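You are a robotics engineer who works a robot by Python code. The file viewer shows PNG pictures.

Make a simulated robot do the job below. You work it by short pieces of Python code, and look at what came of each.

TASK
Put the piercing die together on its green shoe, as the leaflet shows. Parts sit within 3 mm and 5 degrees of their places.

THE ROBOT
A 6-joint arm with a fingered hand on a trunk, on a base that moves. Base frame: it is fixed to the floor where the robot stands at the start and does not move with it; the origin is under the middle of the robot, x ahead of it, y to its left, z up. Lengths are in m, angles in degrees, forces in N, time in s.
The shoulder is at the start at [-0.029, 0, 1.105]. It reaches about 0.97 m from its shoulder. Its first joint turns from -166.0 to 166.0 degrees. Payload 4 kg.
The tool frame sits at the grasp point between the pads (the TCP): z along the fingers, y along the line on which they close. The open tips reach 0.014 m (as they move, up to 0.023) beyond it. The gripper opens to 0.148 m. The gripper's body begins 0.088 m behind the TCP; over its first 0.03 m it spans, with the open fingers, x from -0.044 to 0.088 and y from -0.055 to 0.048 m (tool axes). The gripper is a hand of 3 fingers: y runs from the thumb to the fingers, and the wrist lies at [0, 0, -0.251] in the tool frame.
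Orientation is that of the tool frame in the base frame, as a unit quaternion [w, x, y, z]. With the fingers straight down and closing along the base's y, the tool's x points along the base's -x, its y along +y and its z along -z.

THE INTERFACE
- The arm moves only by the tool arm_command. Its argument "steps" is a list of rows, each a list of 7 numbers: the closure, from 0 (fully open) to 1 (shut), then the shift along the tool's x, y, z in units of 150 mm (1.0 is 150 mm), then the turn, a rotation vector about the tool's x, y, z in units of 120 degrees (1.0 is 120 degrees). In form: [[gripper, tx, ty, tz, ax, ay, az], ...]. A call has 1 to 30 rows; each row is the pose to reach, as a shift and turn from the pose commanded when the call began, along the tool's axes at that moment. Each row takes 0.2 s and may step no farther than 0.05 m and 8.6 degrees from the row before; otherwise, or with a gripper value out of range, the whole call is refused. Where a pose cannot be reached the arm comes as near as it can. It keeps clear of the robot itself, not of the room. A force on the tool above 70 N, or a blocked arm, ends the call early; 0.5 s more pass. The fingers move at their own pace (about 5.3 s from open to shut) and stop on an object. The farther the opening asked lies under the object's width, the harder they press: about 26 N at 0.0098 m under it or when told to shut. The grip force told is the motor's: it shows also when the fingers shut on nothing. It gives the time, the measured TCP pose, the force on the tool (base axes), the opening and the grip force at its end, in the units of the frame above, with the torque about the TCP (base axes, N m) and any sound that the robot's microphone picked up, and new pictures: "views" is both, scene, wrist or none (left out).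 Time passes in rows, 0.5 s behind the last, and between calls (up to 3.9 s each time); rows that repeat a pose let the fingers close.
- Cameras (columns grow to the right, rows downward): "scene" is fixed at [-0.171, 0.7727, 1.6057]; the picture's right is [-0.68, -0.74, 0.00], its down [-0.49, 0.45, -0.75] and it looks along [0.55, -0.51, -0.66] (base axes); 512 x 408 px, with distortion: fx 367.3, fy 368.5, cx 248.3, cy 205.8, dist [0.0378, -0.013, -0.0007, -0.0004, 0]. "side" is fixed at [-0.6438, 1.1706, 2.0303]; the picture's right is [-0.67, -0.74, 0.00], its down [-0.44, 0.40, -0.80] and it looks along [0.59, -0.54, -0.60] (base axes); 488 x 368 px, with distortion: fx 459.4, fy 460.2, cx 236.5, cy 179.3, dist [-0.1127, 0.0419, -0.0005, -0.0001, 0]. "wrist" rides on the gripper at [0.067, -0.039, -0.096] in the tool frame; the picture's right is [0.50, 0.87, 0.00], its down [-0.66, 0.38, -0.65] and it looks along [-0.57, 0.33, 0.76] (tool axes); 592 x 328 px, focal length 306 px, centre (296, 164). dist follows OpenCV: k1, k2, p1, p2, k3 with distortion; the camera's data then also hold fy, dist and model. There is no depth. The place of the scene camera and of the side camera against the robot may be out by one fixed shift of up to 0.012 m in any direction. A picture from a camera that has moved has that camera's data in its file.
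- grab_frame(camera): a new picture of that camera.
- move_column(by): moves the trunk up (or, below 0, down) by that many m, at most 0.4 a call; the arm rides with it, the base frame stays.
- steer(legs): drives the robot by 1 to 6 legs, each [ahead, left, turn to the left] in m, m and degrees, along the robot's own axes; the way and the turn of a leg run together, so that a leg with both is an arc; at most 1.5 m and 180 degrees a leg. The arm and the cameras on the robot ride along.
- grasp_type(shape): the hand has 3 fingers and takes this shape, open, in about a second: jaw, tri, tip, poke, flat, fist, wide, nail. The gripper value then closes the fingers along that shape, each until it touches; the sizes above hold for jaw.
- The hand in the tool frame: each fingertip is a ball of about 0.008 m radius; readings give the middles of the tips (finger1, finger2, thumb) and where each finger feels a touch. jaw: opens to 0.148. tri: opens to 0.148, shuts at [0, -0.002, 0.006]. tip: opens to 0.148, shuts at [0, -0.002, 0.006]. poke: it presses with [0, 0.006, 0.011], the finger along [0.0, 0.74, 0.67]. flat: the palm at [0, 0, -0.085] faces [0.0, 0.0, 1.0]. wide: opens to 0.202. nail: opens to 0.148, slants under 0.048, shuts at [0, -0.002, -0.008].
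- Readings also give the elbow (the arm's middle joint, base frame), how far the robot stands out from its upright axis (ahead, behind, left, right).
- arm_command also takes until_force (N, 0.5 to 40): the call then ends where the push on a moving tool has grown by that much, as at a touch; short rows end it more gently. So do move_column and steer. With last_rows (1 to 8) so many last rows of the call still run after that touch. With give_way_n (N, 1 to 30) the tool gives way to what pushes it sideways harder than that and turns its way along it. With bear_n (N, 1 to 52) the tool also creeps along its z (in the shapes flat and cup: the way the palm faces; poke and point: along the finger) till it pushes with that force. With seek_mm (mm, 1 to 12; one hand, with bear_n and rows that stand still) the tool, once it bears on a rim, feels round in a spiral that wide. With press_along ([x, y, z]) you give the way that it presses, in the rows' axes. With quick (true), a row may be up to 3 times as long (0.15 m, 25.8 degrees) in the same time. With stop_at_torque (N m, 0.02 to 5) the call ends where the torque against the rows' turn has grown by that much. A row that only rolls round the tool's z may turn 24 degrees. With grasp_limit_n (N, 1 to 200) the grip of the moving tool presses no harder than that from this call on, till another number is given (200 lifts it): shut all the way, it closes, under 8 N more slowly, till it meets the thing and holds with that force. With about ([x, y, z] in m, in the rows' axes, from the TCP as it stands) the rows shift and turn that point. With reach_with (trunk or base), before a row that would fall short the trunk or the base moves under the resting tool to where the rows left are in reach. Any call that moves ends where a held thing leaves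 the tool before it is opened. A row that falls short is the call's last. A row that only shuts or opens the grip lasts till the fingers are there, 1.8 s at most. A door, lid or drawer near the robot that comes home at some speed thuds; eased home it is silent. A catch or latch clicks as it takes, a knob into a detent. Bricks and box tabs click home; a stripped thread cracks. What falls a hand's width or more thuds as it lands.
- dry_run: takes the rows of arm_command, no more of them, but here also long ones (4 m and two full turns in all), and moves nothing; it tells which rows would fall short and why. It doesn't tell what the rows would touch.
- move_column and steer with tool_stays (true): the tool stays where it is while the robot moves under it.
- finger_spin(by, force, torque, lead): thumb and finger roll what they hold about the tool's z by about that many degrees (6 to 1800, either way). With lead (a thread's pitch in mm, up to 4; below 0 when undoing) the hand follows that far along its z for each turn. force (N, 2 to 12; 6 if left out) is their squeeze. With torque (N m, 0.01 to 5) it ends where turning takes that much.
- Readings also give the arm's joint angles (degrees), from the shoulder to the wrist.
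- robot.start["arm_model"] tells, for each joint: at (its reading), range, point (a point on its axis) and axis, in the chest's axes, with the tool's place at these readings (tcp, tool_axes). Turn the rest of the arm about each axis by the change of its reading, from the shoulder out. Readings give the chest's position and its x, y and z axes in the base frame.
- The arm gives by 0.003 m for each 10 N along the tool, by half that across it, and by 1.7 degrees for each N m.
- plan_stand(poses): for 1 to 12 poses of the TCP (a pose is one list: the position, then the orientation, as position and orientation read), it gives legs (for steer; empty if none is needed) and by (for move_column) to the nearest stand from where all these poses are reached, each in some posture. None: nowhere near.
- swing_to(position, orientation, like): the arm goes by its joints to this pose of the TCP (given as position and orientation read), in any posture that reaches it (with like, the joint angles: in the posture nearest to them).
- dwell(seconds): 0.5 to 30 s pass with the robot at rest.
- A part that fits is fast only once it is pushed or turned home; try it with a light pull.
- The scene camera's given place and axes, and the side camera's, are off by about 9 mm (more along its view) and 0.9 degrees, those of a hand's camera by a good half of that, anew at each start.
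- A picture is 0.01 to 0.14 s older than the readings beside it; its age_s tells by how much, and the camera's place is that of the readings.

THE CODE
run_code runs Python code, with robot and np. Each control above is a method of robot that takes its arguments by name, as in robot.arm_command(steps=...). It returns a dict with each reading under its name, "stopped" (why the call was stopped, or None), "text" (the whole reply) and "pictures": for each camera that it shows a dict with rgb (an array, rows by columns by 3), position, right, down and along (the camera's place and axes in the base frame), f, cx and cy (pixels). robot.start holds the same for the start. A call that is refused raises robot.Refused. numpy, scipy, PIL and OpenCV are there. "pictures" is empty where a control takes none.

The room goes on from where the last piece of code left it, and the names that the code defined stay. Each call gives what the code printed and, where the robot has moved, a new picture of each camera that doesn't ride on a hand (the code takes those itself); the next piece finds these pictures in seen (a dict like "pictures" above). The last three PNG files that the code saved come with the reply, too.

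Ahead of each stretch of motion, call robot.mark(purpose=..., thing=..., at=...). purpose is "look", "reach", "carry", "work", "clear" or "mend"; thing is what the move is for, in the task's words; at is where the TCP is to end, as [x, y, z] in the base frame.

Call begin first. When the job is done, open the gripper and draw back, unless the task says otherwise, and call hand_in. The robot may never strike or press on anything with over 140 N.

Request:
begin()

```text
The code runs in /workdir/runs/start0.
time_s: 0.0
position: [0.3, -0.1712, 1.0705]
orientation: [0.0, 0.0, 1.0, 0.0]
wrist_force: [0.0, 0.3, -0.9]
ft_torque: [0.01, -0.03, -0.02]
finger_gap: 0.148
grasp_force: 0.0
shape: jaw
fingertips: [[0.0708, 0.0409, 0.0059], [-0.0711, 0.0415, 0.0059], [-0.0004, -0.0821, 0.0059]]
joint angles: [30.3, -4.1, 0.0, 119.3, 5.1, 57.5, -122.8]
elbow: [0.0356, -0.0083, 1.477]
trunk travel left (down, up): [-0.256, 0.061]
robot x, y, heading: [0.0003, -0.0017, -0.1]
stands out: [0.383, 0.29, 0.334, 0.262]
chest position: [-0.0589, -0.0003, 1.1086]
chest axes: [[0.9888, 0.0, -0.1496], [0.0, 1.0, 0.0], [0.1496, 0.0, 0.9888]]
at 0 s; pictures: scene, side
```

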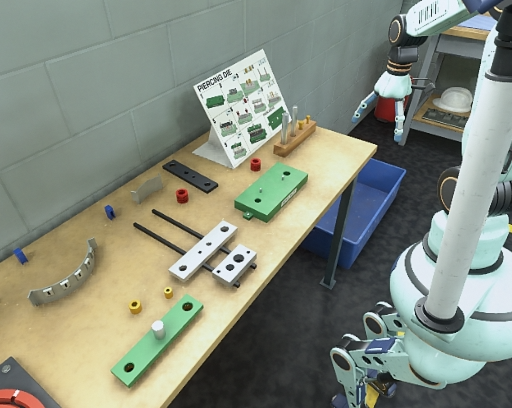

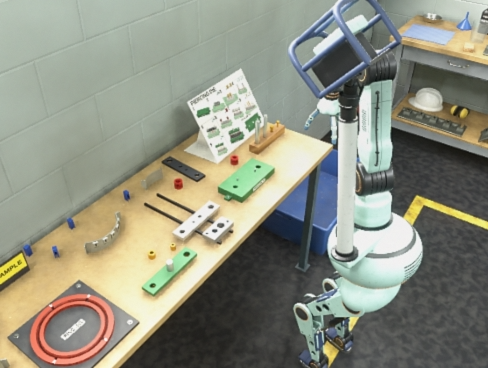

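```python
from PIL import Image
import cv2, json
print(robot.start.keys())
print(robot.start['text'])
print(robot.start['arm_model'])
def save(p,name,scale=1,crop=None):
    im=Image.fromarray(p['rgb'] if isinstance(p,dict) else p)
    if crop: im=im.crop(crop)
    im=im.resize((int(im.width*scale),int(im.height*scale)),Image.LANCZOS); im.save(name)
w=robot.grab_frame(camera='wrist')
print(w.keys()); 
pw=w['pictures']['wrist']
print({k:v for k,v in pw.items() if k!='rgb'})
save(pw,'w.png',2)
ps=robot.start['pictures']['scene']
print({k:v for k,v in ps.items() if k!='rgb'})
save(ps,'s.png',5,(150,40,340,230))
save(ps,'s2.png',4,(90,170,290,400))
```

```text
dict_keys(['stopped', 'text', 'time_s', 'position', 'orientation', 'wrist_force', 'ft_torque', 'finger_gap', 'grasp_force', 'shape', 'fingertips', 'joint angles', 'elbow', 'trunk travel left (down, up)', 'robot x, y, heading', 'stands out', 'chest position', 'chest axes', 'pictures', 'arm_model'])
time_s: 0.0
position: [0.3, -0.1712, 1.0705]
orientation: [0.0, 0.0, 1.0, 0.0]
wrist_force: [0.0, 0.3, -0.9]
ft_torque: [0.01, -0.03, -0.02]
finger_gap: 0.148
grasp_force: 0.0
shape: jaw
fingertips: [[0.0708, 0.0409, 0.0059], [-0.0711, 0.0415, 0.0059], [-0.0004, -0.0821, 0.0059]]
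joint angles: [30.3, -4.1, 0.0, 119.3, 5.1, 57.5, -122.8]
elbow: [0.0356, -0.0083, 1.477]
trunk travel left (down, up): [-0.256, 0.061]
robot x, y, heading: [0.0003, -0.0017, -0.1]
stands out: [0.383, 0.29, 0.334, 0.262]
chest position: [-0.0589, -0.0003, 1.1086]
chest axes: [[0.9888, 0.0, -0.1496], [0.0, 1.0, 0.0], [0.1496, 0.0, 0.9888]]
{'at': [30.3, -4.15, 0.0, 119.31, 5.14, 57.49, -122.78], 'range': [[-164.0, 164.0], [-84.0, 118.0], [0.0, 0.0], [2.0, 147.0], [-164.0, 164.0], [-115.0, 115.0], [-172.0, 172.0]], 'point': [[0.03, 0.0, -0.1675], [0.03, 0.0, 0.0], [0.023, 0.0041, 0.112], [0.0394, -0.0055, 0.3762], [0.1397, -0.0641, 0.3636], [0.3234, -0.1714, 0.2637], [0.3339, -0.1714, 0.1944]], 'axis': [[0.0, 0.0, -1.0], [0.5045, 0.8634, 0.0], [0.0, 0.0, 0.0], [0.5045, 0.8634, 0.0], [0.7815, -0.4566, -0.4251], [0.5353, 0.8408, 0.081], [0.1498, -0.0001, -0.9887]], 'slides': [False, False, False, False, False, False, False], 'tcp': [0.3609, -0.1715, 0.0158], 'tool_axes': [[-0.9887, -0.0001, -0.1498], [-0.0001, 1.0, -0.0001], [0.1498, -0.0001, -0.9887]]}
dict_keys(['stopped', 'text', 'taken', 'pictures'])
{'position': array([ 0.2347, -0.2111,  1.1668]), 'right': array([-0.5017,  0.8651,  0.0009]), 'down': array([0.6541, 0.3786, 0.6548]), 'along': array([ 0.5661,  0.3291, -0.7557]), 'f': 305.9, 'cx': 296.0, 'cy': 164.0, 'age_s': 0.079}
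{'position': array([-0.171 ,  0.7727,  1.6057]), 'right': array([-0.6753, -0.7376,  0.    ]), 'down': array([-0.4895,  0.4481, -0.7481]), 'along': array([ 0.5518, -0.5051, -0.6636]), 'f': 367.3, 'cx': 248.3, 'cy': 205.8, 'fy': 368.5, 'dist': array([ 0.0378, -0.013 , -0.0007, -0.0004,  0.    ]), 'model': 'radial', 'age_s': 0.075}
at 0 s; pictures: w.png, s.png, s2.png
```

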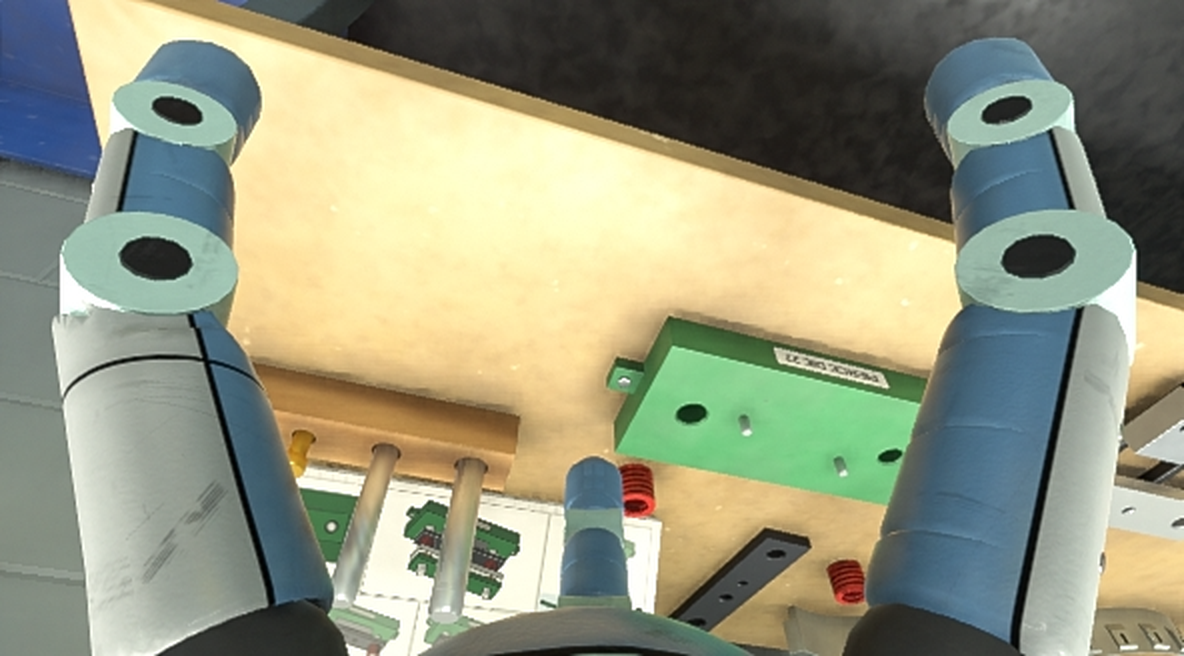

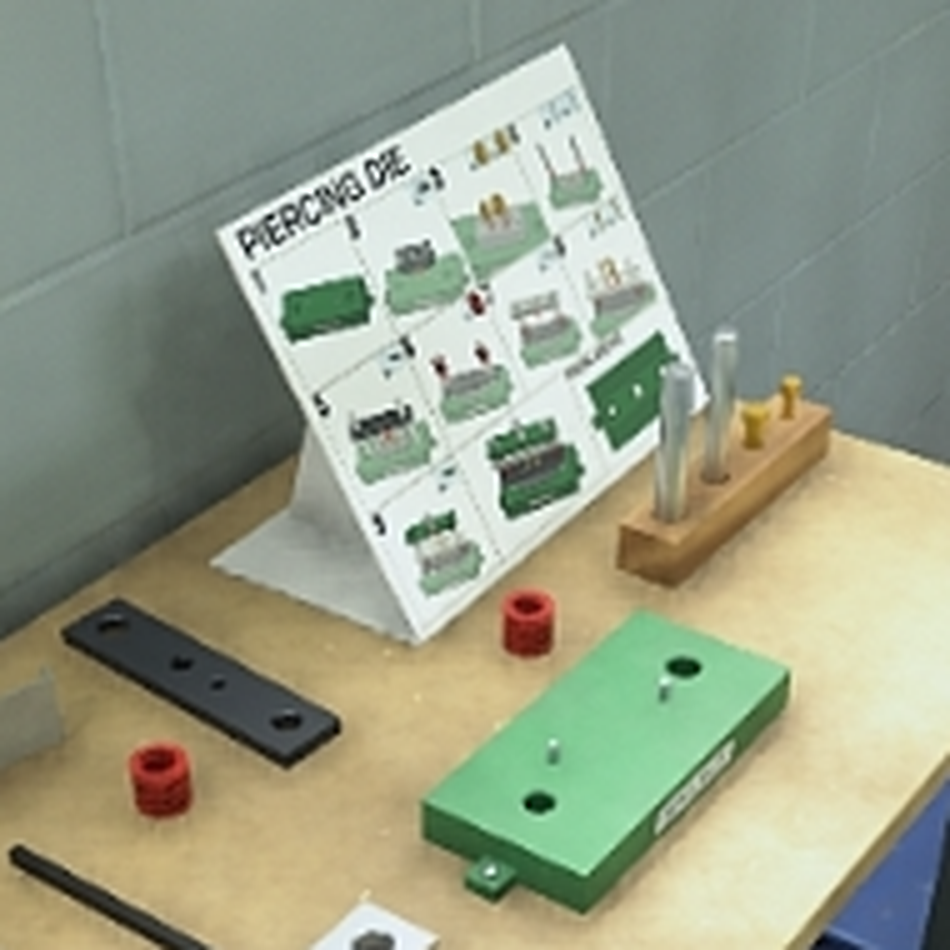

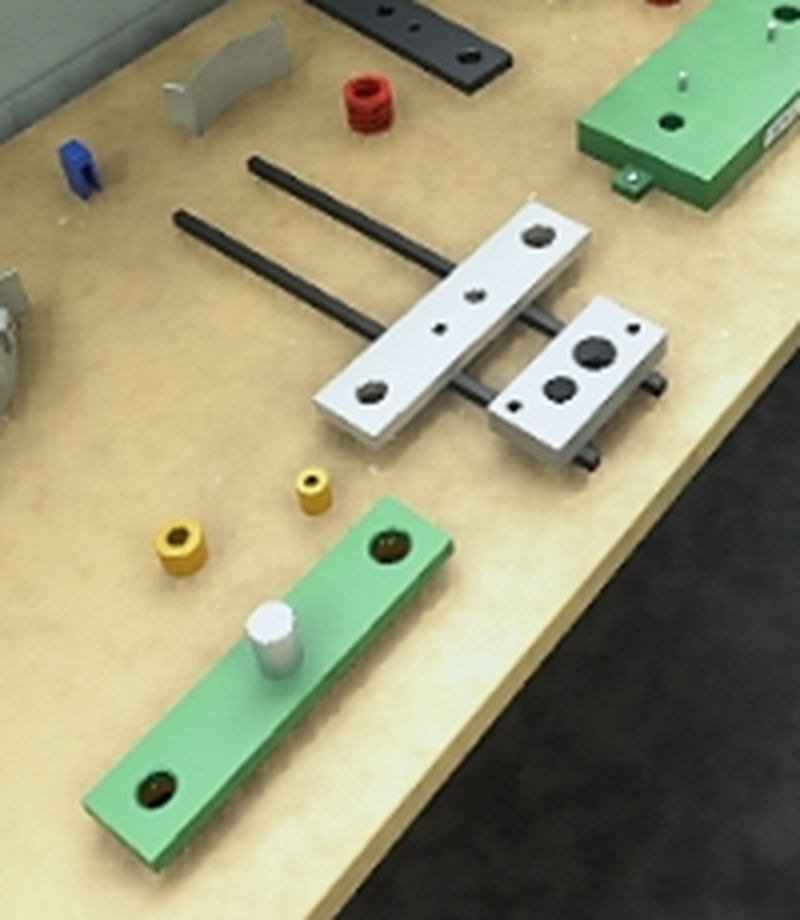

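```python
from scipy.spatial.transform import Rotation as Rot
from scipy.optimize import least_squares
np.set_printoptions(precision=4,suppress=True,linewidth=150)
def grab(cam,n=1):
    acc=None
    for i in range(n):
        p=robot.grab_frame(camera=cam)['pictures'][cam]
        a=p['rgb'].astype(float); acc=a if acc is None else acc+a
    p=dict(p); p['rgb']=np.clip(acc/n+.5,0,255).astype(np.uint8); return p
def Kd(p):
    K=np.array([[p['f'],0,p['cx']],[0,p.get('fy',p['f']),p['cy']],[0,0,1.]]); d=np.array(p.get('dist',np.zeros(5)),float); return K,d
def Rc(p): return np.array([p['right'],p['down'],p['along']],float)
def ray(p,uv):
    K,d=Kd(p); n=cv2.undistortPoints(np.array(uv,float).reshape(-1,1,2),K,d).reshape(-1,2)
    v=np.c_[n,np.ones(len(n))]@Rc(p); return (v/np.linalg.norm(v,axis=1)[:,None]).squeeze()
def proj(p,X):
    K,d=Kd(p); X=np.array(X,float).reshape(-1,3); c=(X-p['position'])@Rc(p).T
    return cv2.projectPoints(c,np.zeros(3),np.zeros(3),K,d)[0].reshape(-1,2).squeeze()
def onz(p,uv,z):
    v=np.atleast_2d(ray(p,uv)); o=np.array(p['position']); return (o+v*((z-o[2])/v[:,2])[:,None]).squeeze()
def tri(obs):
    A=np.zeros((3,3));b=np.zeros(3)
    for p,uv in obs:
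        v=ray(p,uv);M=np.eye(3)-np.outer(v,v);A+=M;b+=M@p['position']
    X=np.linalg.solve(A,b); return X,[proj(p,X)-uv for p,uv in obs]
S0=grab('scene',16); D0=grab('side',16); W0=grab('wrist',8)
print(robot.grab_frame(camera='scene')['text'])
save(S0,'s.png',8,(185,40,325,175))
save(D0,'d.png',5,(130,110,300,310))
save(W0,'w.png',4,(120,140,480,328))
```

```text
taken
at 0 s; pictures: s.png, d.png, w.png
```

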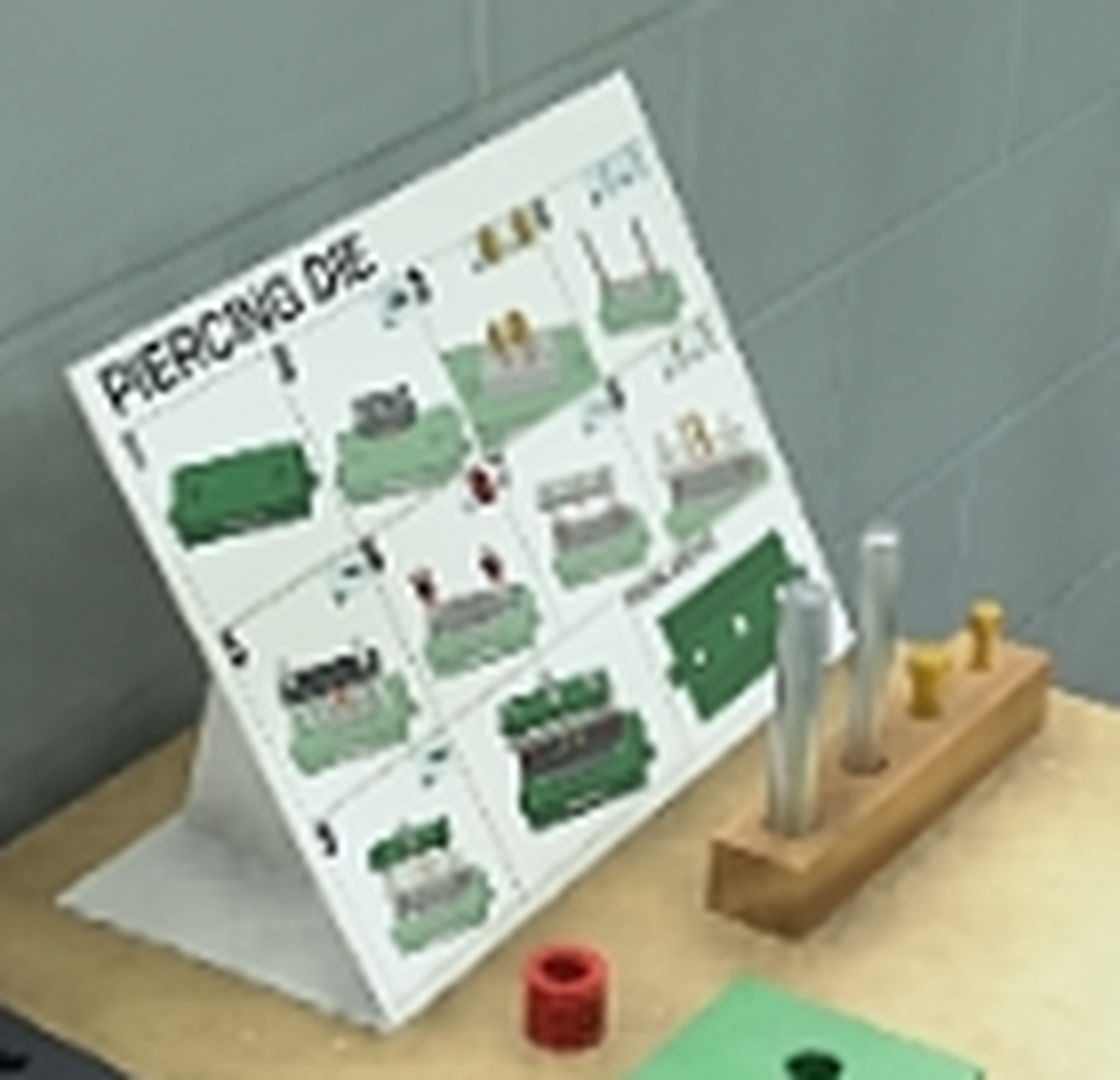

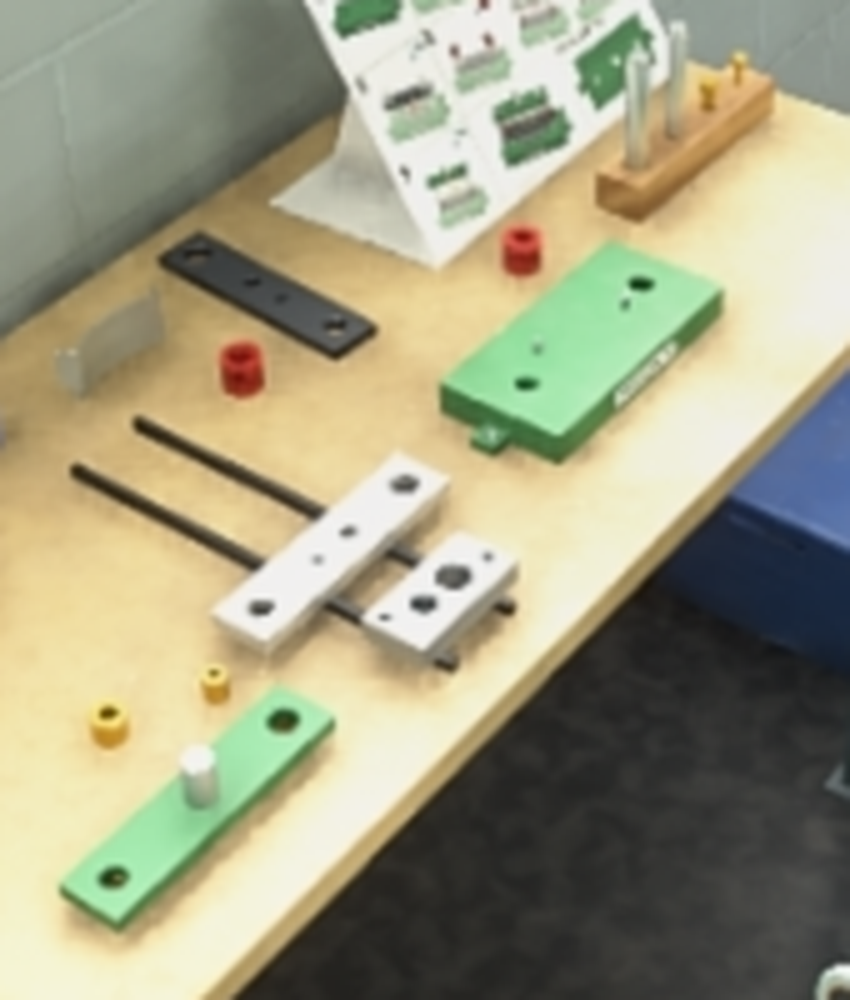

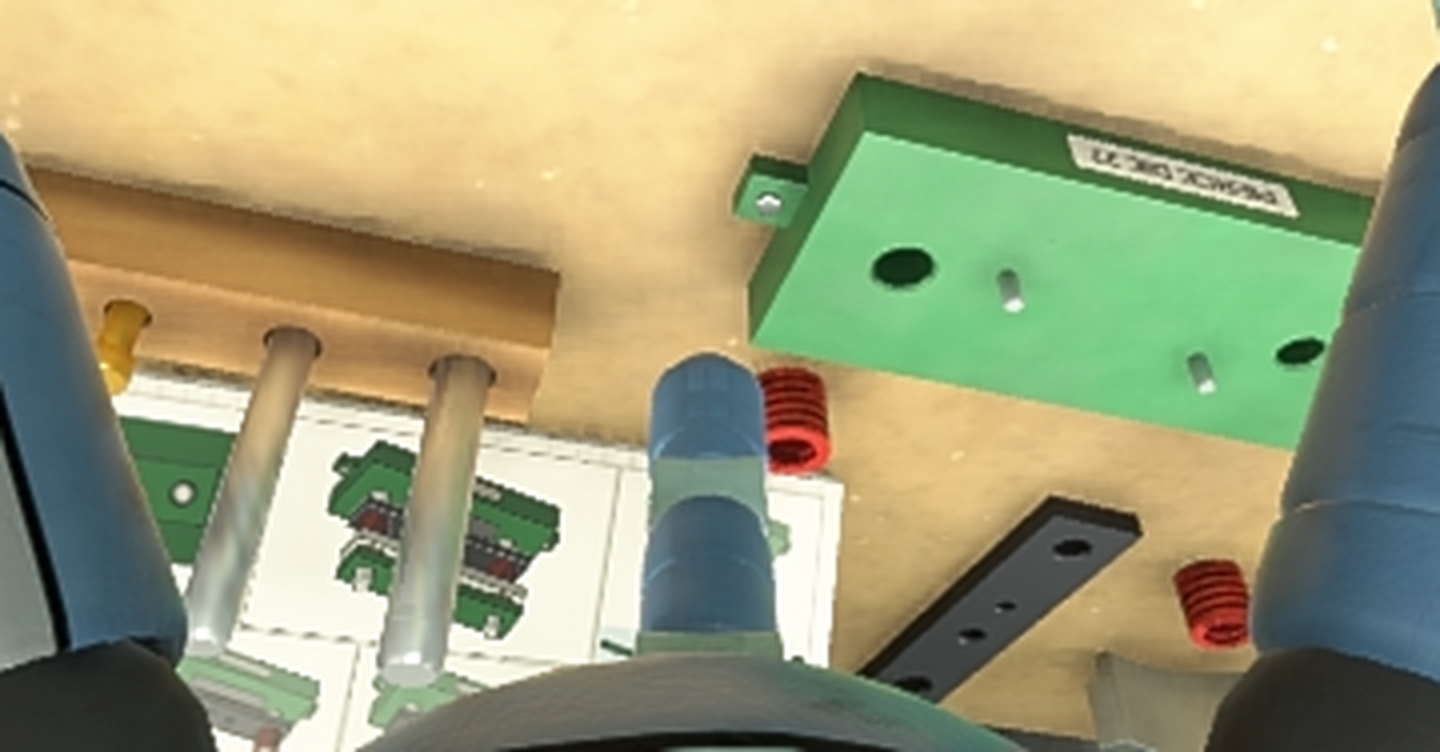

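```python
s5=lambda u,v:(150+u/5,40+v/5); s4=lambda u,v:(90+u/4,170+v/4); s8=lambda u,v:(185+u/8,40+v/8)
d5=lambda u,v:(130+u/5,110+v/5); w4=lambda u,v:(120+u/4,140+v/4)
pts={
'holeR':[(S0,s5(683,666)),(D0,d5(641,284)),(W0,w4(903,267))],
'holeL':[(S0,s5(539,802)),(D0,d5(526,383)),(W0,w4(1300,351))],
'shoe_fr_top':[(S0,s5(791,671)),(D0,d5(724,291)),(W0,w4(865,131))],
'shoe_br_top':[(S0,s5(641,610)),(D0,d5(612,241)),(W0,w4(752,343))],
'spring1':[(S0,s5(529,603)),(D0,d5(522,236)),(W0,w4(792,452))],
'spring2':[(S0,s5(160,760)),(D0,d5(241,352)),(W0,w4(1222,632))],
'strip_near':[(S0,s5(287,720)),(D0,d5(335,324)),(W0,w4(1072,547))],
'post1top':[(S0,s8(805,598)),(D0,d5(637,52)),(W0,w4(412,668))],
'post2top':[(S0,s8(880,536)),(D0,d5(679,26)),(W0,w4(205,640))],
'leaf_bl':[(S0,s8(392,1030)),(D0,d5(437,267)),(W0,w4(843,482))],
'rack_fl_bot':[(S0,s8(795,940)),(D0,d5(638,220)),(W0,w4(558,272))],
'die_big':[(S0,s4(594,353)),(D0,d5(453,576))],
'top_hL':[(S0,s4(156,789)),(D0,d5(114,877))],
}
for k,o in pts.items():
    X,e=tri(o); print(k,X,np.round(e,1).tolist())
for k,uv in dict(leaf_bl=s8(392,1030),leaf_br=s8(857,640),btnbig=s4(181,562),btnsm=s4(314,503)).items(): print(k,onz(S0,uv,0.76))
```

```text
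holeR [0.4784 0.0122 0.8821] [[-1.5, -2.8], [0.9, 1.7], [0.9, -1.5]]
holeL [0.4462 0.1752 0.8779] [[-1.7, -2.9], [1.0, 1.8], [0.8, -1.0]]
shoe_fr_top [ 0.4284 -0.0372  0.8807] [[-1.9, -2.9], [0.6, 1.0], [2.1, -4.5]]
shoe_br_top [ 0.54   -0.0122  0.884 ] [[-1.3, -2.7], [0.8, 1.7], [0.6, -1.0]]
spring1 [0.5971 0.0409 0.8838] [[-1.4, -2.3], [1.2, 2.0], [-0.1, 0.7]]
spring2 [0.6336 0.3235 0.8778] [[-1.3, -2.4], [1.2, 2.3], [-0.2, 1.2]]
strip_near [0.6309 0.227  0.8599] [[-1.2, -2.3], [1.2, 2.3], [-0.3, 1.4]]
post1top [ 0.6018 -0.1021  1.0059] [[-1.4, -2.8], [1.3, 3.3], [-2.4, 4.4]]
post2top [ 0.6108 -0.1618  1.0082] [[-1.0, -2.1], [0.9, 2.9], [-3.4, 5.0]]
leaf_bl [0.6438 0.1011 0.8542] [[-1.4, -2.4], [1.2, 2.1], [-0.1, 0.6]]
rack_fl_bot [ 0.5724 -0.0793  0.8568] [[-1.3, -2.9], [1.1, 2.3], [0.2, 0.3]]
die_big [0.2477 0.4242 0.9643] [[-1.5, 0.1], [1.0, -0.1]]
top_hL [0.2316 0.7225 0.8988] [[-2.3, -1.0], [1.4, 0.6]]
leaf_bl [0.7305 0.0233 0.76  ]
leaf_br [ 0.8389 -0.4303  0.76  ]
btnbig [0.4283 0.6249 0.76  ]
btnsm [0.4079 0.5362 0.76  ]
at 0 s; pictures: none, as the robot has not moved
```

```python
def ortho(p,z,xr,yr,res=0.001,name=None,grid=0.05):
    # picture: up=+x, left=+y
    xs=np.arange(xr[1],xr[0],-res)-res/2; ys=np.arange(yr[1],yr[0],-res)-res/2
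    Y,X=np.meshgrid(ys,xs); P=np.c_[X.ravel(),Y.ravel(),np.full(X.size,z)]
    c=(P-p['position'])@Rc(p).T; n=c[:,:2]/c[:,2:]; K,d=Kd(p); r2=(n**2).sum(1)
    k=1+d[0]*r2+d[1]*r2**2
    u=n[:,0]*k+2*d[2]*n[:,0]*n[:,1]+d[3]*(r2+2*n[:,0]**2); v=n[:,1]*k+d[2]*(r2+2*n[:,1]**2)+2*d[3]*n[:,0]*n[:,1]
    u=u*K[0,0]+K[0,2]-.5; v=v*K[1,1]+K[1,2]-.5; u[c[:,2]<=0]=-9
    im=cv2.remap(p['rgb'],u.reshape(X.shape).astype(np.float32),v.reshape(X.shape).astype(np.float32),cv2.INTER_CUBIC)
    im=np.ascontiguousarray(im)
    if grid:
        for x in np.arange(np.ceil(xr[0]/grid)*grid,xr[1],grid):
            r=int(round((xr[1]-x)/res)); cv2.putText(im,'%.3f'%x,(2,r-2),0,0.4,(255,0,255),1)
            for y in np.arange(np.ceil(yr[0]/grid)*grid,yr[1],grid):
                cc=int(round((yr[1]-y)/res)); cv2.drawMarker(im,(cc,r),(255,0,255),cv2.MARKER_CROSS,6,1)
        for y in np.arange(np.ceil(yr[0]/grid)*grid,yr[1],grid):
            cc=int(round((yr[1]-y)/res)); cv2.putText(im,'%.3f'%y,(cc-15,12),0,0.4,(255,0,255),1)
    if name: Image.fromarray(im).save(name)
    return im
ortho(S0,0.87,(0.2,0.95),(-0.4,0.9),0.001,'o.png')
L=[s8(392,1030),s8(857,640),s8(620,68),s8(68,372)]
bl=onz(S0,L[0],.853);br=onz(S0,L[1],.853);print(bl,br)
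dd=lambda u,v:(u,v)
print(tri([(S0,L[2]),(D0,(241,68))]),tri([(S0,L[3]),(D0,(187,102))]))
```

```text
[0.6314 0.1057 0.853 ] [ 0.7279 -0.298   0.853 ]
(array([ 1.0451, -0.4167,  1.0358]), [array([-1.6528, -0.6024]), array([1.3559, 0.4722])]) (array([ 1.012 , -0.0156,  0.9879]), [array([-0.1666,  0.0642]), array([ 0.1127, -0.0485])])
at 0 s; pictures: o.png
```

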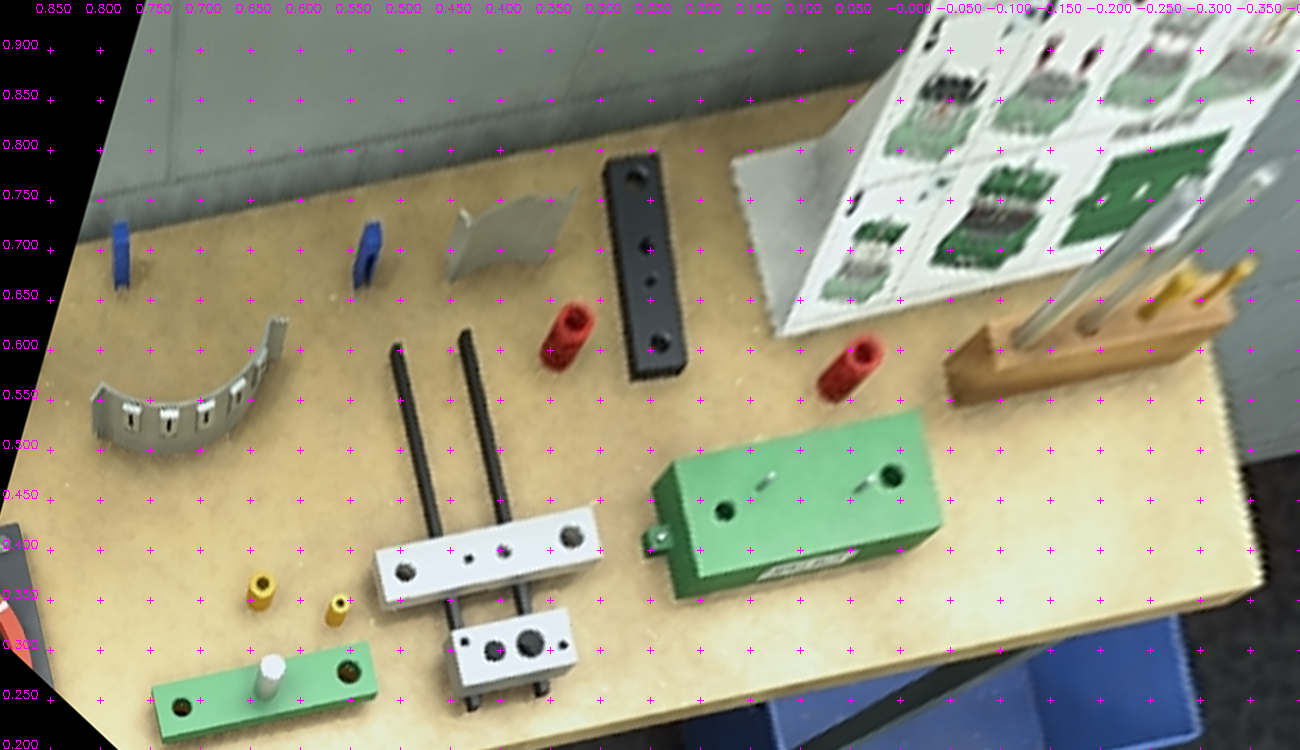

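```python
R0=Rot.from_quat([0,1,0,0])
def Ry(psi): return Rot.from_euler('z',psi,degrees=True)*R0
def q_of(R): x,y,z,w=R.as_quat(); return [w,x,y,z]
def R_of(q): return Rot.from_quat([q[1],q[2],q[3],q[0]])
P={'die':([0.31,0.38,0.875],-78),'top':([0.27,0.63,0.866],-78),'btn':([0.37,0.63,0.866],-78),'strip':([0.705,0.245,0.864],7),
'punch':([0.645,-0.28,0.92],-78),'post':([0.61,-0.16,1.06],-78),'spr':([0.634,0.323,0.87],-78),'shoe':([0.46,0.09,0.9],-78),'shoeup':([0.46,0.09,1.06],-78)}
for k,(p,a) in P.items():
    r=robot.plan_stand(poses=[list(p)+q_of(Ry(a))]); print(k,r['text'])
r=robot.plan_stand(poses=[list(p)+q_of(Ry(a)) for p,a in P.values()]); print(r)
# leaflet top corners from rectangle constraint
bl=onz(S0,L[0],.845);br=onz(S0,L[1],.845); e=(br-bl)/np.linalg.norm(br-bl)
for b,uv in((bl,L[3]),(br,L[2])):
    v=ray(S0,uv);t=(b-S0['position'])@e/(v@e);print(b,S0['position']+t*v)
save(D0,'d.png',2.5); save(S0,'s.png',2.5)
```

```text
die legs: []
by: 0.0
top legs: [[0.0, 0.15, 0.0]]
by: 0.0
btn legs: [[0.075, 0.15, 0.0]]
by: 0.0
strip legs: [[0.225, 0.0, 0.0]]
by: 0.0
punch legs: [[0.15, -0.075, 0.0]]
by: 0.0
post legs: [[0.15, 0.0, 0.0]]
by: 0.0
spr legs: [[0.15, 0.075, 0.0]]
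by: 0.0
shoe legs: []
by: 0.0
shoeup legs: []
by: 0.0
{'stopped': None, 'text': 'legs: [[0.15, 0.075, 0.0]]\nby: 0.0', 'legs': [[0.15, 0.075, 0.0]], 'by': 0.0, 'pictures': {}}
[0.6399 0.0986 0.845 ] [0.787  0.1338 1.1055]
[ 0.7374 -0.3094  0.845 ] [ 0.8891 -0.2731  1.1046]
at 0 s; pictures: scene, side, d.png, s.png
```

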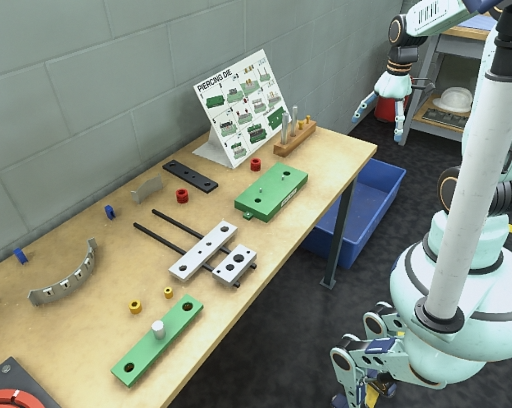

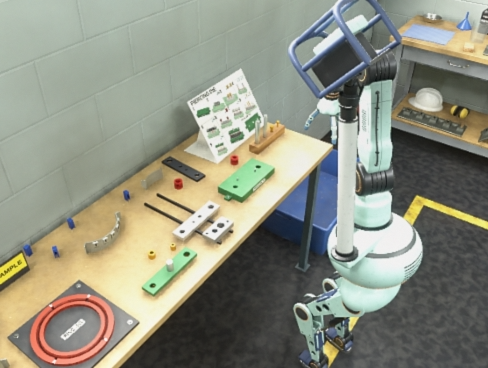

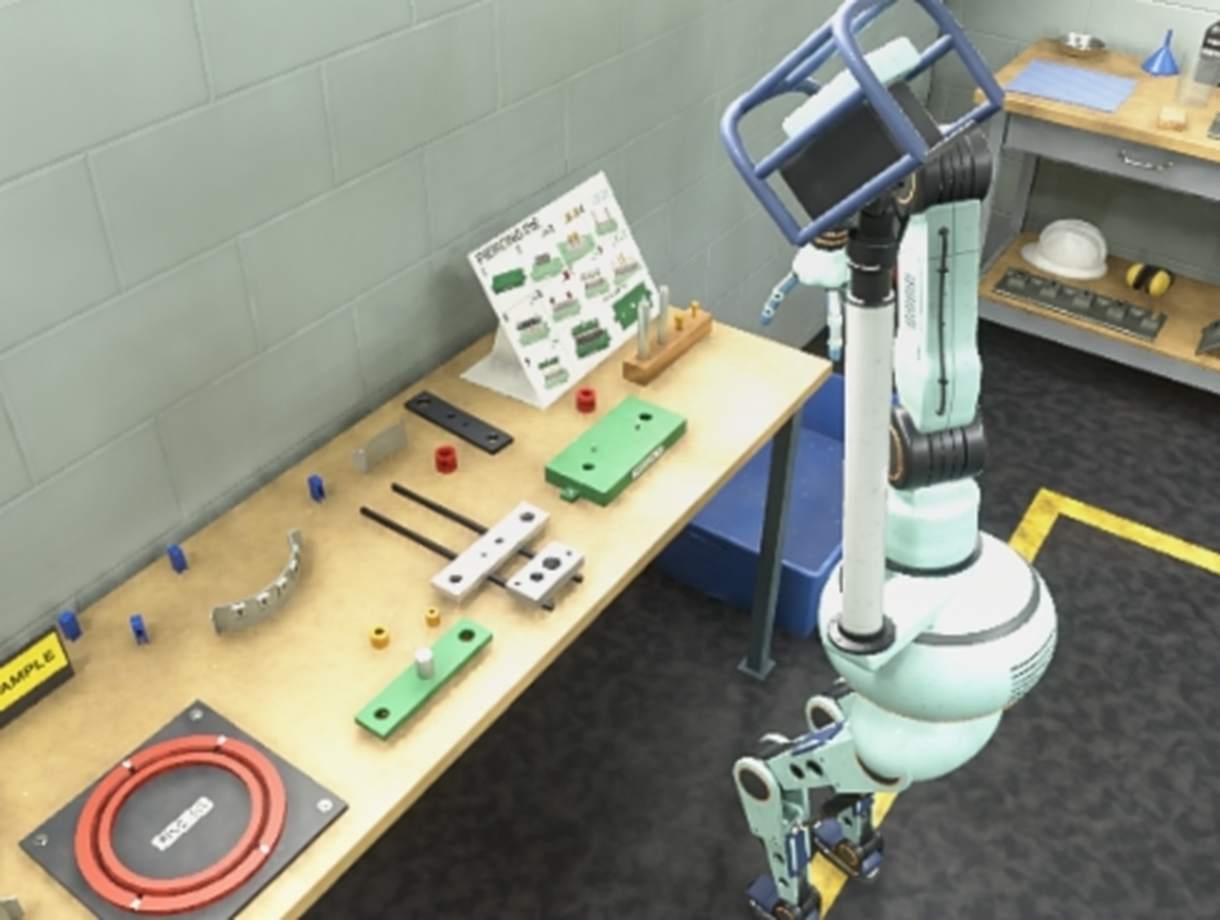

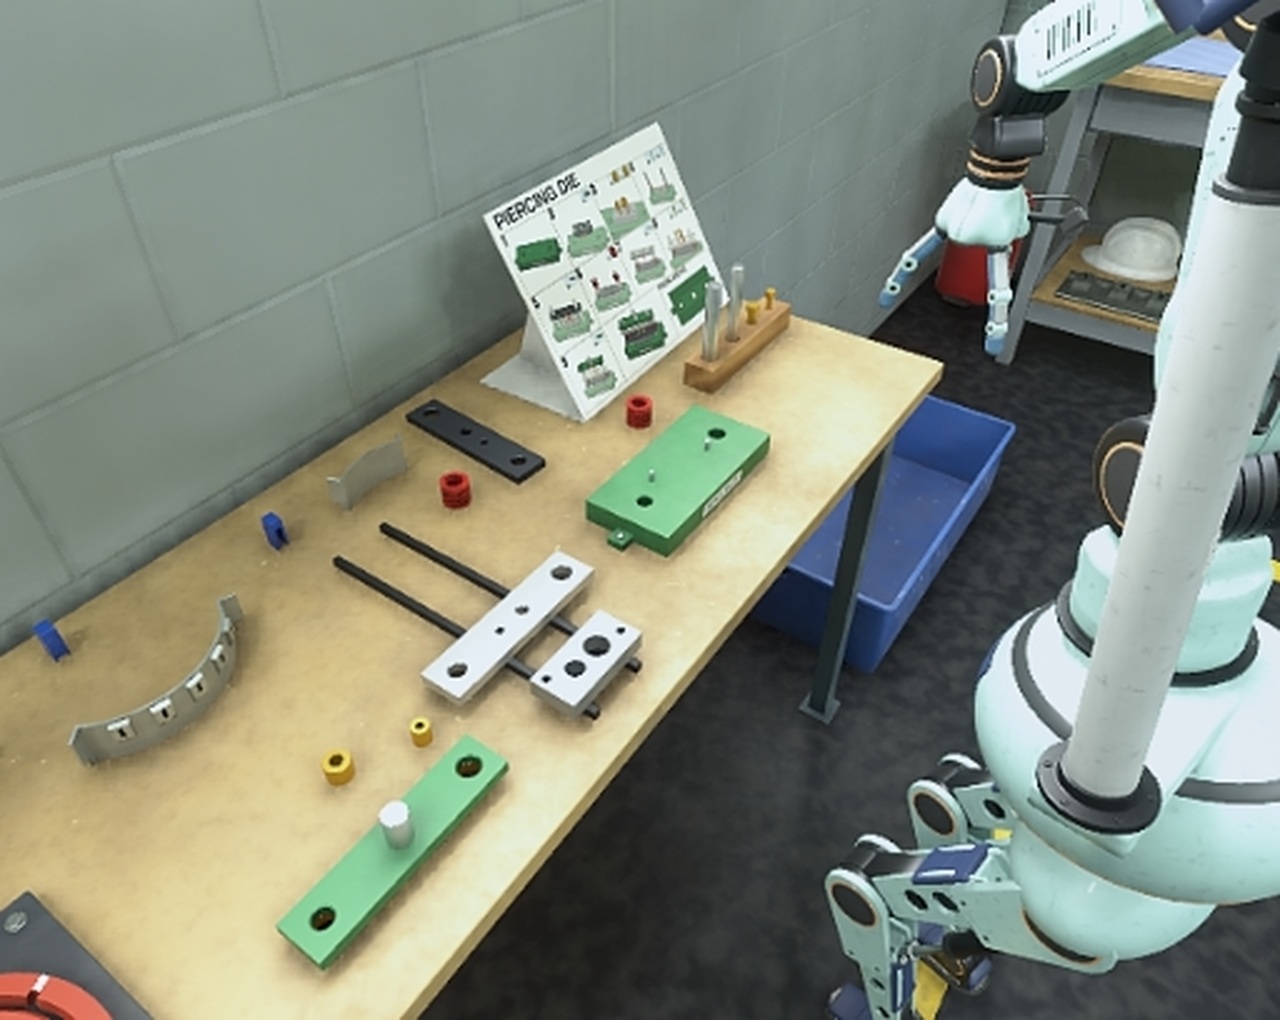

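```python
sil=[(S0,(977/2.5,700/2.5)),(S0,(990/2.5,655/2.5)),(S0,(1025/2.5,615/2.5)),(S0,(985/2.5,770/2.5)),(S0,(1010/2.5,815/2.5)),
(D0,(819/2.5,620/2.5)),(D0,(1057/2.5,625/2.5)),(D0,(1030/2.5,563/2.5)),(D0,(1035/2.5,685/2.5)),(D0,(840/2.5,675/2.5)),(D0,(838/2.5,565/2.5)),(D0,(985/2.5,535/2.5)),(D0,(950/2.5,720/2.5))]
def res(x):
    c=np.array([x[0],0,x[1]]);s=np.array([x[2],x[3],x[4]]);o=[]
    for p,uv in sil:
        v=ray(p,uv)/s;v/=np.linalg.norm(v);d=(c-p['position'])/s;o.append((np.linalg.norm(d-(d@v)*v)-1)*.17)
    return o
f=least_squares(res,[-0.1,.72,.18,.18,.13]);print(f.x,f.fun)
print('knee',tri([(S0,(850/2.5,900/2.5)),(D0,(752/2.5,780/2.5))]))
for z in (.3,.35,.4): print(z,onz(S0,(826/2.5,890/2.5),z),onz(S0,(908/2.5,795/2.5),z))
print('leg',onz(S0,(820/2.5,710/2.5),0),'edge',onz(S0,[(943/2.5,365/2.5),(400/2.5,1018/2.5)],.85))
AM=robot.start['arm_model']
def fk(q):
    p=np.array(AM['tcp']);R=Rot.from_matrix(np.array(AM['tool_axes']).T)
    for i in range(6,-1,-1):
        a=np.array(AM['axis'][i]);o=np.array(AM['point'][i]);r=Rot.from_rotvec(a*np.radians(q[i]-AM['at'][i]));p=o+r.apply(p-o);R=r*R
    return p,R
def ik(p,R,chest,cax,q0=None):
    C=Rot.from_matrix(np.array(cax).T);pc=C.inv().apply(np.array(p)-chest);Rc_=C.inv()*R
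    def e(q):
        a,b=fk(q);return np.r_[a-pc,(b*Rc_.inv()).as_rotvec()*.3,q[2]*1e-3]
    az=np.degrees(np.arctan2(pc[1],pc[0]))
    f=least_squares(e,q0 if q0 is not None else [-az,40,0,70,0,60,az]);return np.round(f.x),round(np.linalg.norm(f.fun),4)
for sh in ([.15,.075,0],[.14,.1,0]):
    print(sh)
    for k,(p,a) in P.items(): print(k,ik(p,Ry(a),np.array(robot.start['chest position'])+sh,robot.start['chest axes']))
```

```text
[-0.1181  0.8351  0.1612  0.1923  0.091 ] [-0.003  -0.0036 -0.0052  0.0023  0.0051  0.0012 -0.0013 -0.0013  0.0028 -0.0039  0.0086 -0.0001 -0.0028]
knee (array([0.0381, 0.1906, 0.4775]), [array([ 0.319 , -0.1445]), array([-0.2428,  0.1145])])
0.3 [0.104  0.1143 0.3   ] [ 0.1129 -0.1057  0.3   ]
0.35 [0.0934 0.1395 0.35  ] [ 0.102  -0.0721  0.35  ]
0.4 [0.0829 0.1647 0.4   ] [ 0.0912 -0.0384  0.4   ]
leg [ 0.4191 -0.3406 -0.    ] edge [[ 0.3788 -0.3895  0.85  ]
 [ 0.1456  0.7108  0.85  ]]
[0.15, 0.075, 0]
die (array([-59.,  20.,   0., 133., -18.,  24.,  63.]), np.float64(0.0))
top (array([-75.,  45.,   0.,  87., -12.,  46.,  71.]), np.float64(0.0))
btn (array([-66.,  48.,  -0.,  78., -10.,  51.,  60.]), np.float64(0.0))
strip (array([-16.,  44.,  -0.,  78.,  -3.,  50., -79.]), np.float64(0.0))
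punch (array([ 35.,  44.,  -0.,  69.,   6.,  60., -49.]), np.float64(0.0))
post (array([ 27.,  21.,   0.,  85.,   4.,  66., -41.]), np.float64(0.0))
spr (array([-26.,  39.,   0.,  88.,  -5.,  46.,  18.]), np.float64(0.0))
shoe (array([ -3.,  10.,  -0., 136.,  -1.,  25.,  -9.]), np.float64(0.0))
shoeup (array([ -3.,  -9.,  -0., 126.,  -1.,  55.,  -9.]), np.float64(0.0))
[0.14, 0.1, 0]
die (array([-55.,  18.,   0., 135., -19.,  23.,  60.]), np.float64(0.0))
top (array([-74.,  42.,   0.,  92., -12.,  44.,  70.]), np.float64(0.0))
btn (array([-64.,  45.,  -0.,  83., -10.,  48.,  59.]), np.float64(0.0))
strip (array([-14.,  44.,   0.,  77.,  -3.,  51., -82.]), np.float64(0.0))
punch (array([ 36.,  48.,  -0.,  61.,   6.,  64., -50.]), np.float64(0.0))
post (array([ 29.,  24.,  -0.,  80.,   5.,  68., -43.]), np.float64(0.0))
spr (array([-23.,  38.,   0.,  88.,  -5.,  46.,  15.]), np.float64(0.0))
shoe (array([  2.,  11.,   0., 134.,   1.,  26., -14.]), np.float64(0.0))
shoeup (array([  2.,  -8.,   0., 124.,   0.,  55., -14.]), np.float64(0.0))
at 0 s; pictures: none, as the robot has not moved
```

```python
robot.mark(purpose='reach',thing='stand at the bench, before the green shoe',at=[0.45,-0.096,1.07])
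st=robot.steer(legs=[[0.15,0.075,0.0]]); print(st['text'])
W0['tp']=np.array(robot.start['position']);W0['tR']=R_of(robot.start['orientation'])
WS=[W0]
def wr(n=6,name='w.png',scale=2):
    p=grab('wrist',n);p['tp']=np.array(st['position']);p['tR']=R_of(st['orientation']);p['tips']=np.array(st['fingertips']);WS.append(p)
    if name: save(p,name,scale)
    print('W',len(WS)-1,'cam in tool',p['tR'].inv().apply(p['position']-p['tp']),p['tR'].inv().apply(p['along']))
    return p
W1=wr()
```

```text
time_s: 1.8
position: [0.4499, -0.0975, 1.0707]
orientation: [0.0, -0.001, 1.0, 0.0]
wrist_force: [0.5, 0.8, 0.2]
ft_torque: [0.04, 0.02, -0.01]
finger_gap: 0.148
grasp_force: 0.0
shape: jaw
fingertips: [[0.0708, 0.0409, 0.0059], [-0.0711, 0.0415, 0.0059], [-0.0004, -0.0821, 0.0059]]
joint angles: [30.3, -4.2, 0.0, 119.3, 5.1, 57.5, -122.8]
elbow: [0.1882, 0.0682, 1.4745]
trunk travel left (down, up): [-0.256, 0.061]
robot x, y, heading: [0.1514, 0.076, 0.0]
stands out: [0.383, 0.289, 0.334, 0.262]
chest position: [0.0918, 0.0741, 1.1102]
chest axes: [[0.9887, 0.0009, -0.15], [-0.001, 1.0, -0.0002], [0.15, 0.0003, 0.9887]]
W 1 cam in tool [ 0.0646 -0.0387 -0.0966] [-0.5673  0.325   0.7567]
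at 2 s; pictures: scene, side, w.png
```

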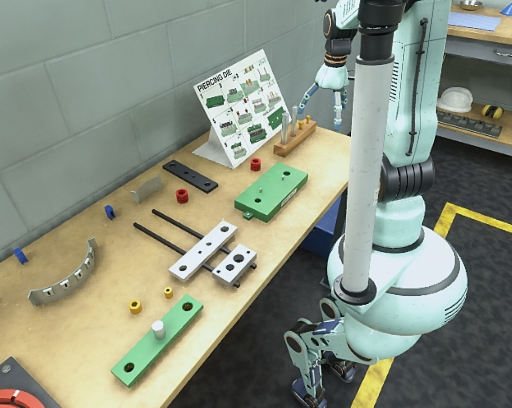

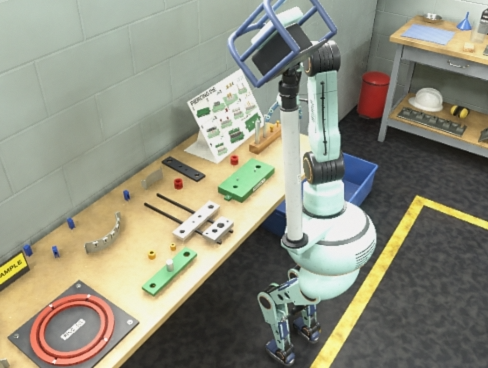

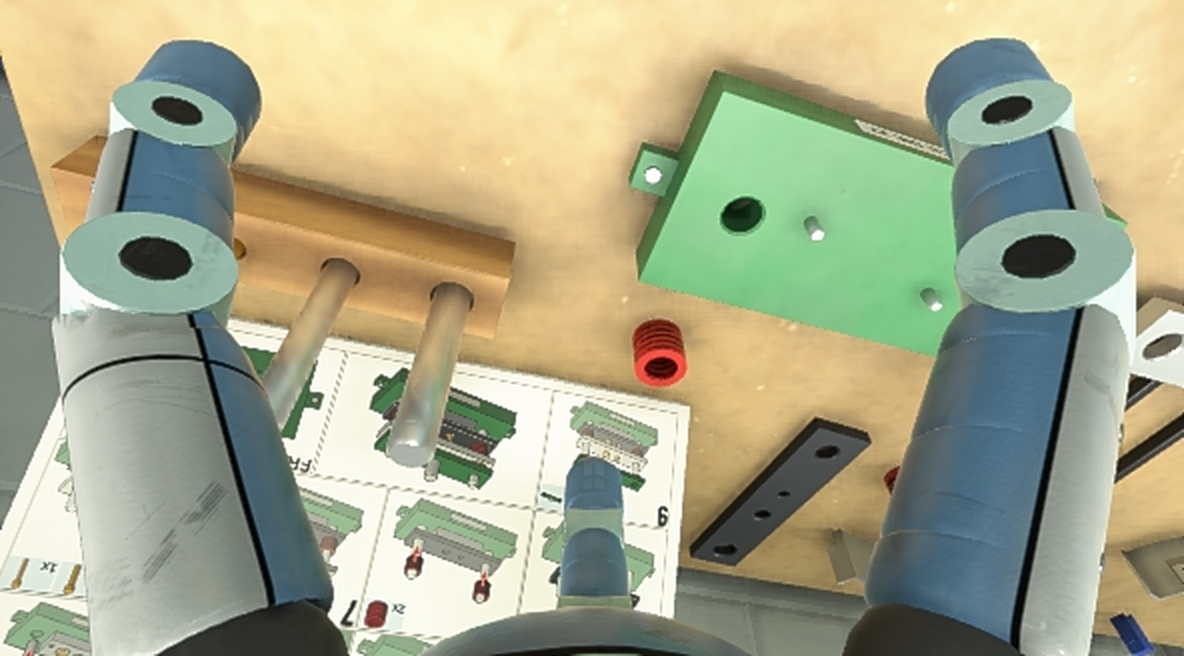

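```python
from scipy.spatial.transform import Slerp
from scipy.ndimage import gaussian_filter1d
CMD=dict(p=np.array(st['position']),R=R_of(st['orientation']),g=0.0)
def gap2c(gap): return float(np.clip(1-gap/0.148,0,1))
def sync(): CMD['p']=np.array(st['position']);CMD['R']=R_of(st['orientation'])
def row(p,R,g):
    return [float(g)]+list(CMD['R'].inv().apply(np.array(p)-CMD['p'])/0.15)+list(np.degrees((CMD['R'].inv()*R).as_rotvec())/120)
def path(wps,v=0.04,w=7.5,blend=0.8):
    # wps: list of (p,R); smooth, corner-rounded poses, one per row
    ps=[CMD['p']]+[np.array(a,float) for a,b in wps];Rs=[CMD['R']]
    for a,b in wps: Rs.append(b if b is not None else Rs[-1])
    T=np.r_[0,np.cumsum([max(np.linalg.norm(ps[i+1]-ps[i])/v,np.degrees((Rs[i].inv()*Rs[i+1]).magnitude())/w,1e-3) for i in range(len(wps))])]
    X=np.array([np.r_[p,(R*Rs[0].inv()).as_rotvec()] for p,R in zip(ps,Rs)])
    pad=2*blend;t=np.arange(-pad,T[-1]+pad+.02,.02)
    Y=np.array([gaussian_filter1d(np.interp(t,T,X[:,k]),max(blend,.01)/.02,mode='nearest',truncate=2) for k in range(6)]).T
    a,b=-pad*.6,T[-1]+pad*.6;n=int(np.ceil(b-a));out=[]
    for s in np.linspace(a,b,n+1)[1:-1]:
        y=np.array([np.interp(s,t,Y[:,k]) for k in range(6)]);out.append((y[:3],Rot.from_rotvec(y[3:])*Rs[0]))
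    return out+[(ps[-1],Rs[-1])]
def brief(r):
    R=R_of(r['orientation']);e=(R*R0.inv()).as_euler('zyx',degrees=True)
    skip=('time_s','position','orientation','wrist_force','ft_torque','finger_gap','grasp_force','shape','fingertips','joint angles','elbow','trunk travel','robot x','stands out','chest ')
    print('t',r['time_s'],'p',r['position'],'yaw,ry,rx',np.round(e,2),'F',r['wrist_force'],'T',r['ft_torque'],'gap',r['finger_gap'],'grip',r['grasp_force'],'\n  tips',r['fingertips'],'q',r['joint angles'],'| p-cmd mm',np.round((np.array(r['position'])-CMD['p'])*1e3,1))
    for l in r['text'].split('\n'):
        if not l.startswith(skip): print('  >>',l)
def run(poses,g=None,**kw):
    global st
    if g is None: g=CMD['g']
    gs=list(g) if np.ndim(g) else [g]*len(poses)
    rows=[row(p,R,c) for (p,R),c in zip(poses,gs)]
    st=robot.arm_command(steps=rows,**kw)
    CMD.update(p=np.array(poses[-1][0],float),R=poses[-1][1],g=gs[-1]); brief(st)
    if st['stopped'] or 'bear_n' in kw or 'give_way_n' in kw:
        print('  stopped:',st['stopped']); sync()
    return st
def go(wps,g=None,v=0.04,w=7.5,blend=0.8,**kw): return run(path(wps,v,w,blend),g,**kw)
def dry(wps,**k): print(robot.dry_run(steps=[row(p,R,CMD['g']) for p,R in path(wps,**k)])['text'])
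az=np.radians(13);RL=Rot.from_rotvec(np.radians(20)*np.array([np.sin(az),-np.cos(az),0]))*Ry(-17)
nl=np.array([-0.843,-0.195,0.5]);cl=np.array([0.763,-0.088,0.978])
pA=np.array([0.70,-0.195,1.095]);pB=np.array([0.658,-0.015,1.095])
for t in st['fingertips']: x=pA+RL.apply(t);print(x,(x-cl)@nl)
dry([(pA,RL)])
robot.mark(purpose='look',thing='the leaflet',at=list(pA))
go([(pA,RL)])
WA=wr(8,None);save(WA['rgb'][::-1,::-1].copy(),'wa.png',2.6)
robot.mark(purpose='look',thing='the leaflet',at=list(pB))
go([(pB,RL)])
WB=wr(8,None);save(WB['rgb'][::-1,::-1].copy(),'wb.png',2.6)
```

```text
[ 0.6486 -0.1342  1.0755] 0.15416763529554975
[ 0.7773 -0.1768  1.1176] 0.07509788769822033
[ 0.6807 -0.2726  1.0755] 0.1541166175665242
every row is in reach
fingertips at the last pose, as now bent (base frame): [[0.649, -0.134, 1.076], [0.777, -0.177, 1.118], [0.68, -0.272, 1.076]]
t 4.2 p [0.7, -0.1945, 1.0968] yaw,ry,rx [-16.13 -19.18   4.78] F [0.6, -0.2, -0.2] T [0.04, 0.01, 0.01] gap 0.148 grip 0.0 
  tips [[0.0708, 0.0409, 0.0059], [-0.0711, 0.0415, 0.0059], [-0.0004, -0.0821, 0.0059]] q [32.3, 25.3, 0.0, 74.9, 21.4, 59.9, -113.3] | p-cmd mm [0.  0.5 1.8]
  >> joints allow a turn about the tool's z of: [280.0, -60.0]
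W 2 cam in tool [ 0.0662 -0.0391 -0.0931] [-0.5659  0.3276  0.7566]
t 5.9 p [0.658, -0.0155, 1.0944] yaw,ry,rx [-16.14 -19.5    4.61] F [-0.1, -0.5, -0.1] T [-0.01, -0.03, 0.04] gap 0.148 grip 0.0 
  tips [[0.0708, 0.0409, 0.0059], [-0.0711, 0.0415, 0.0059], [-0.0004, -0.0821, 0.0059]] q [14.7, 7.9, 0.0, 100.8, 15.5, 45.9, -96.3] | p-cmd mm [ 0.  -0.5 -0.6]
  >> joints allow a turn about the tool's z of: [270.0, -70.0]
W 3 cam in tool [ 0.0681 -0.0394 -0.095 ] [-0.5672  0.3266  0.7561]
at 6 s; pictures: scene, side, wa.png, wb.png
```

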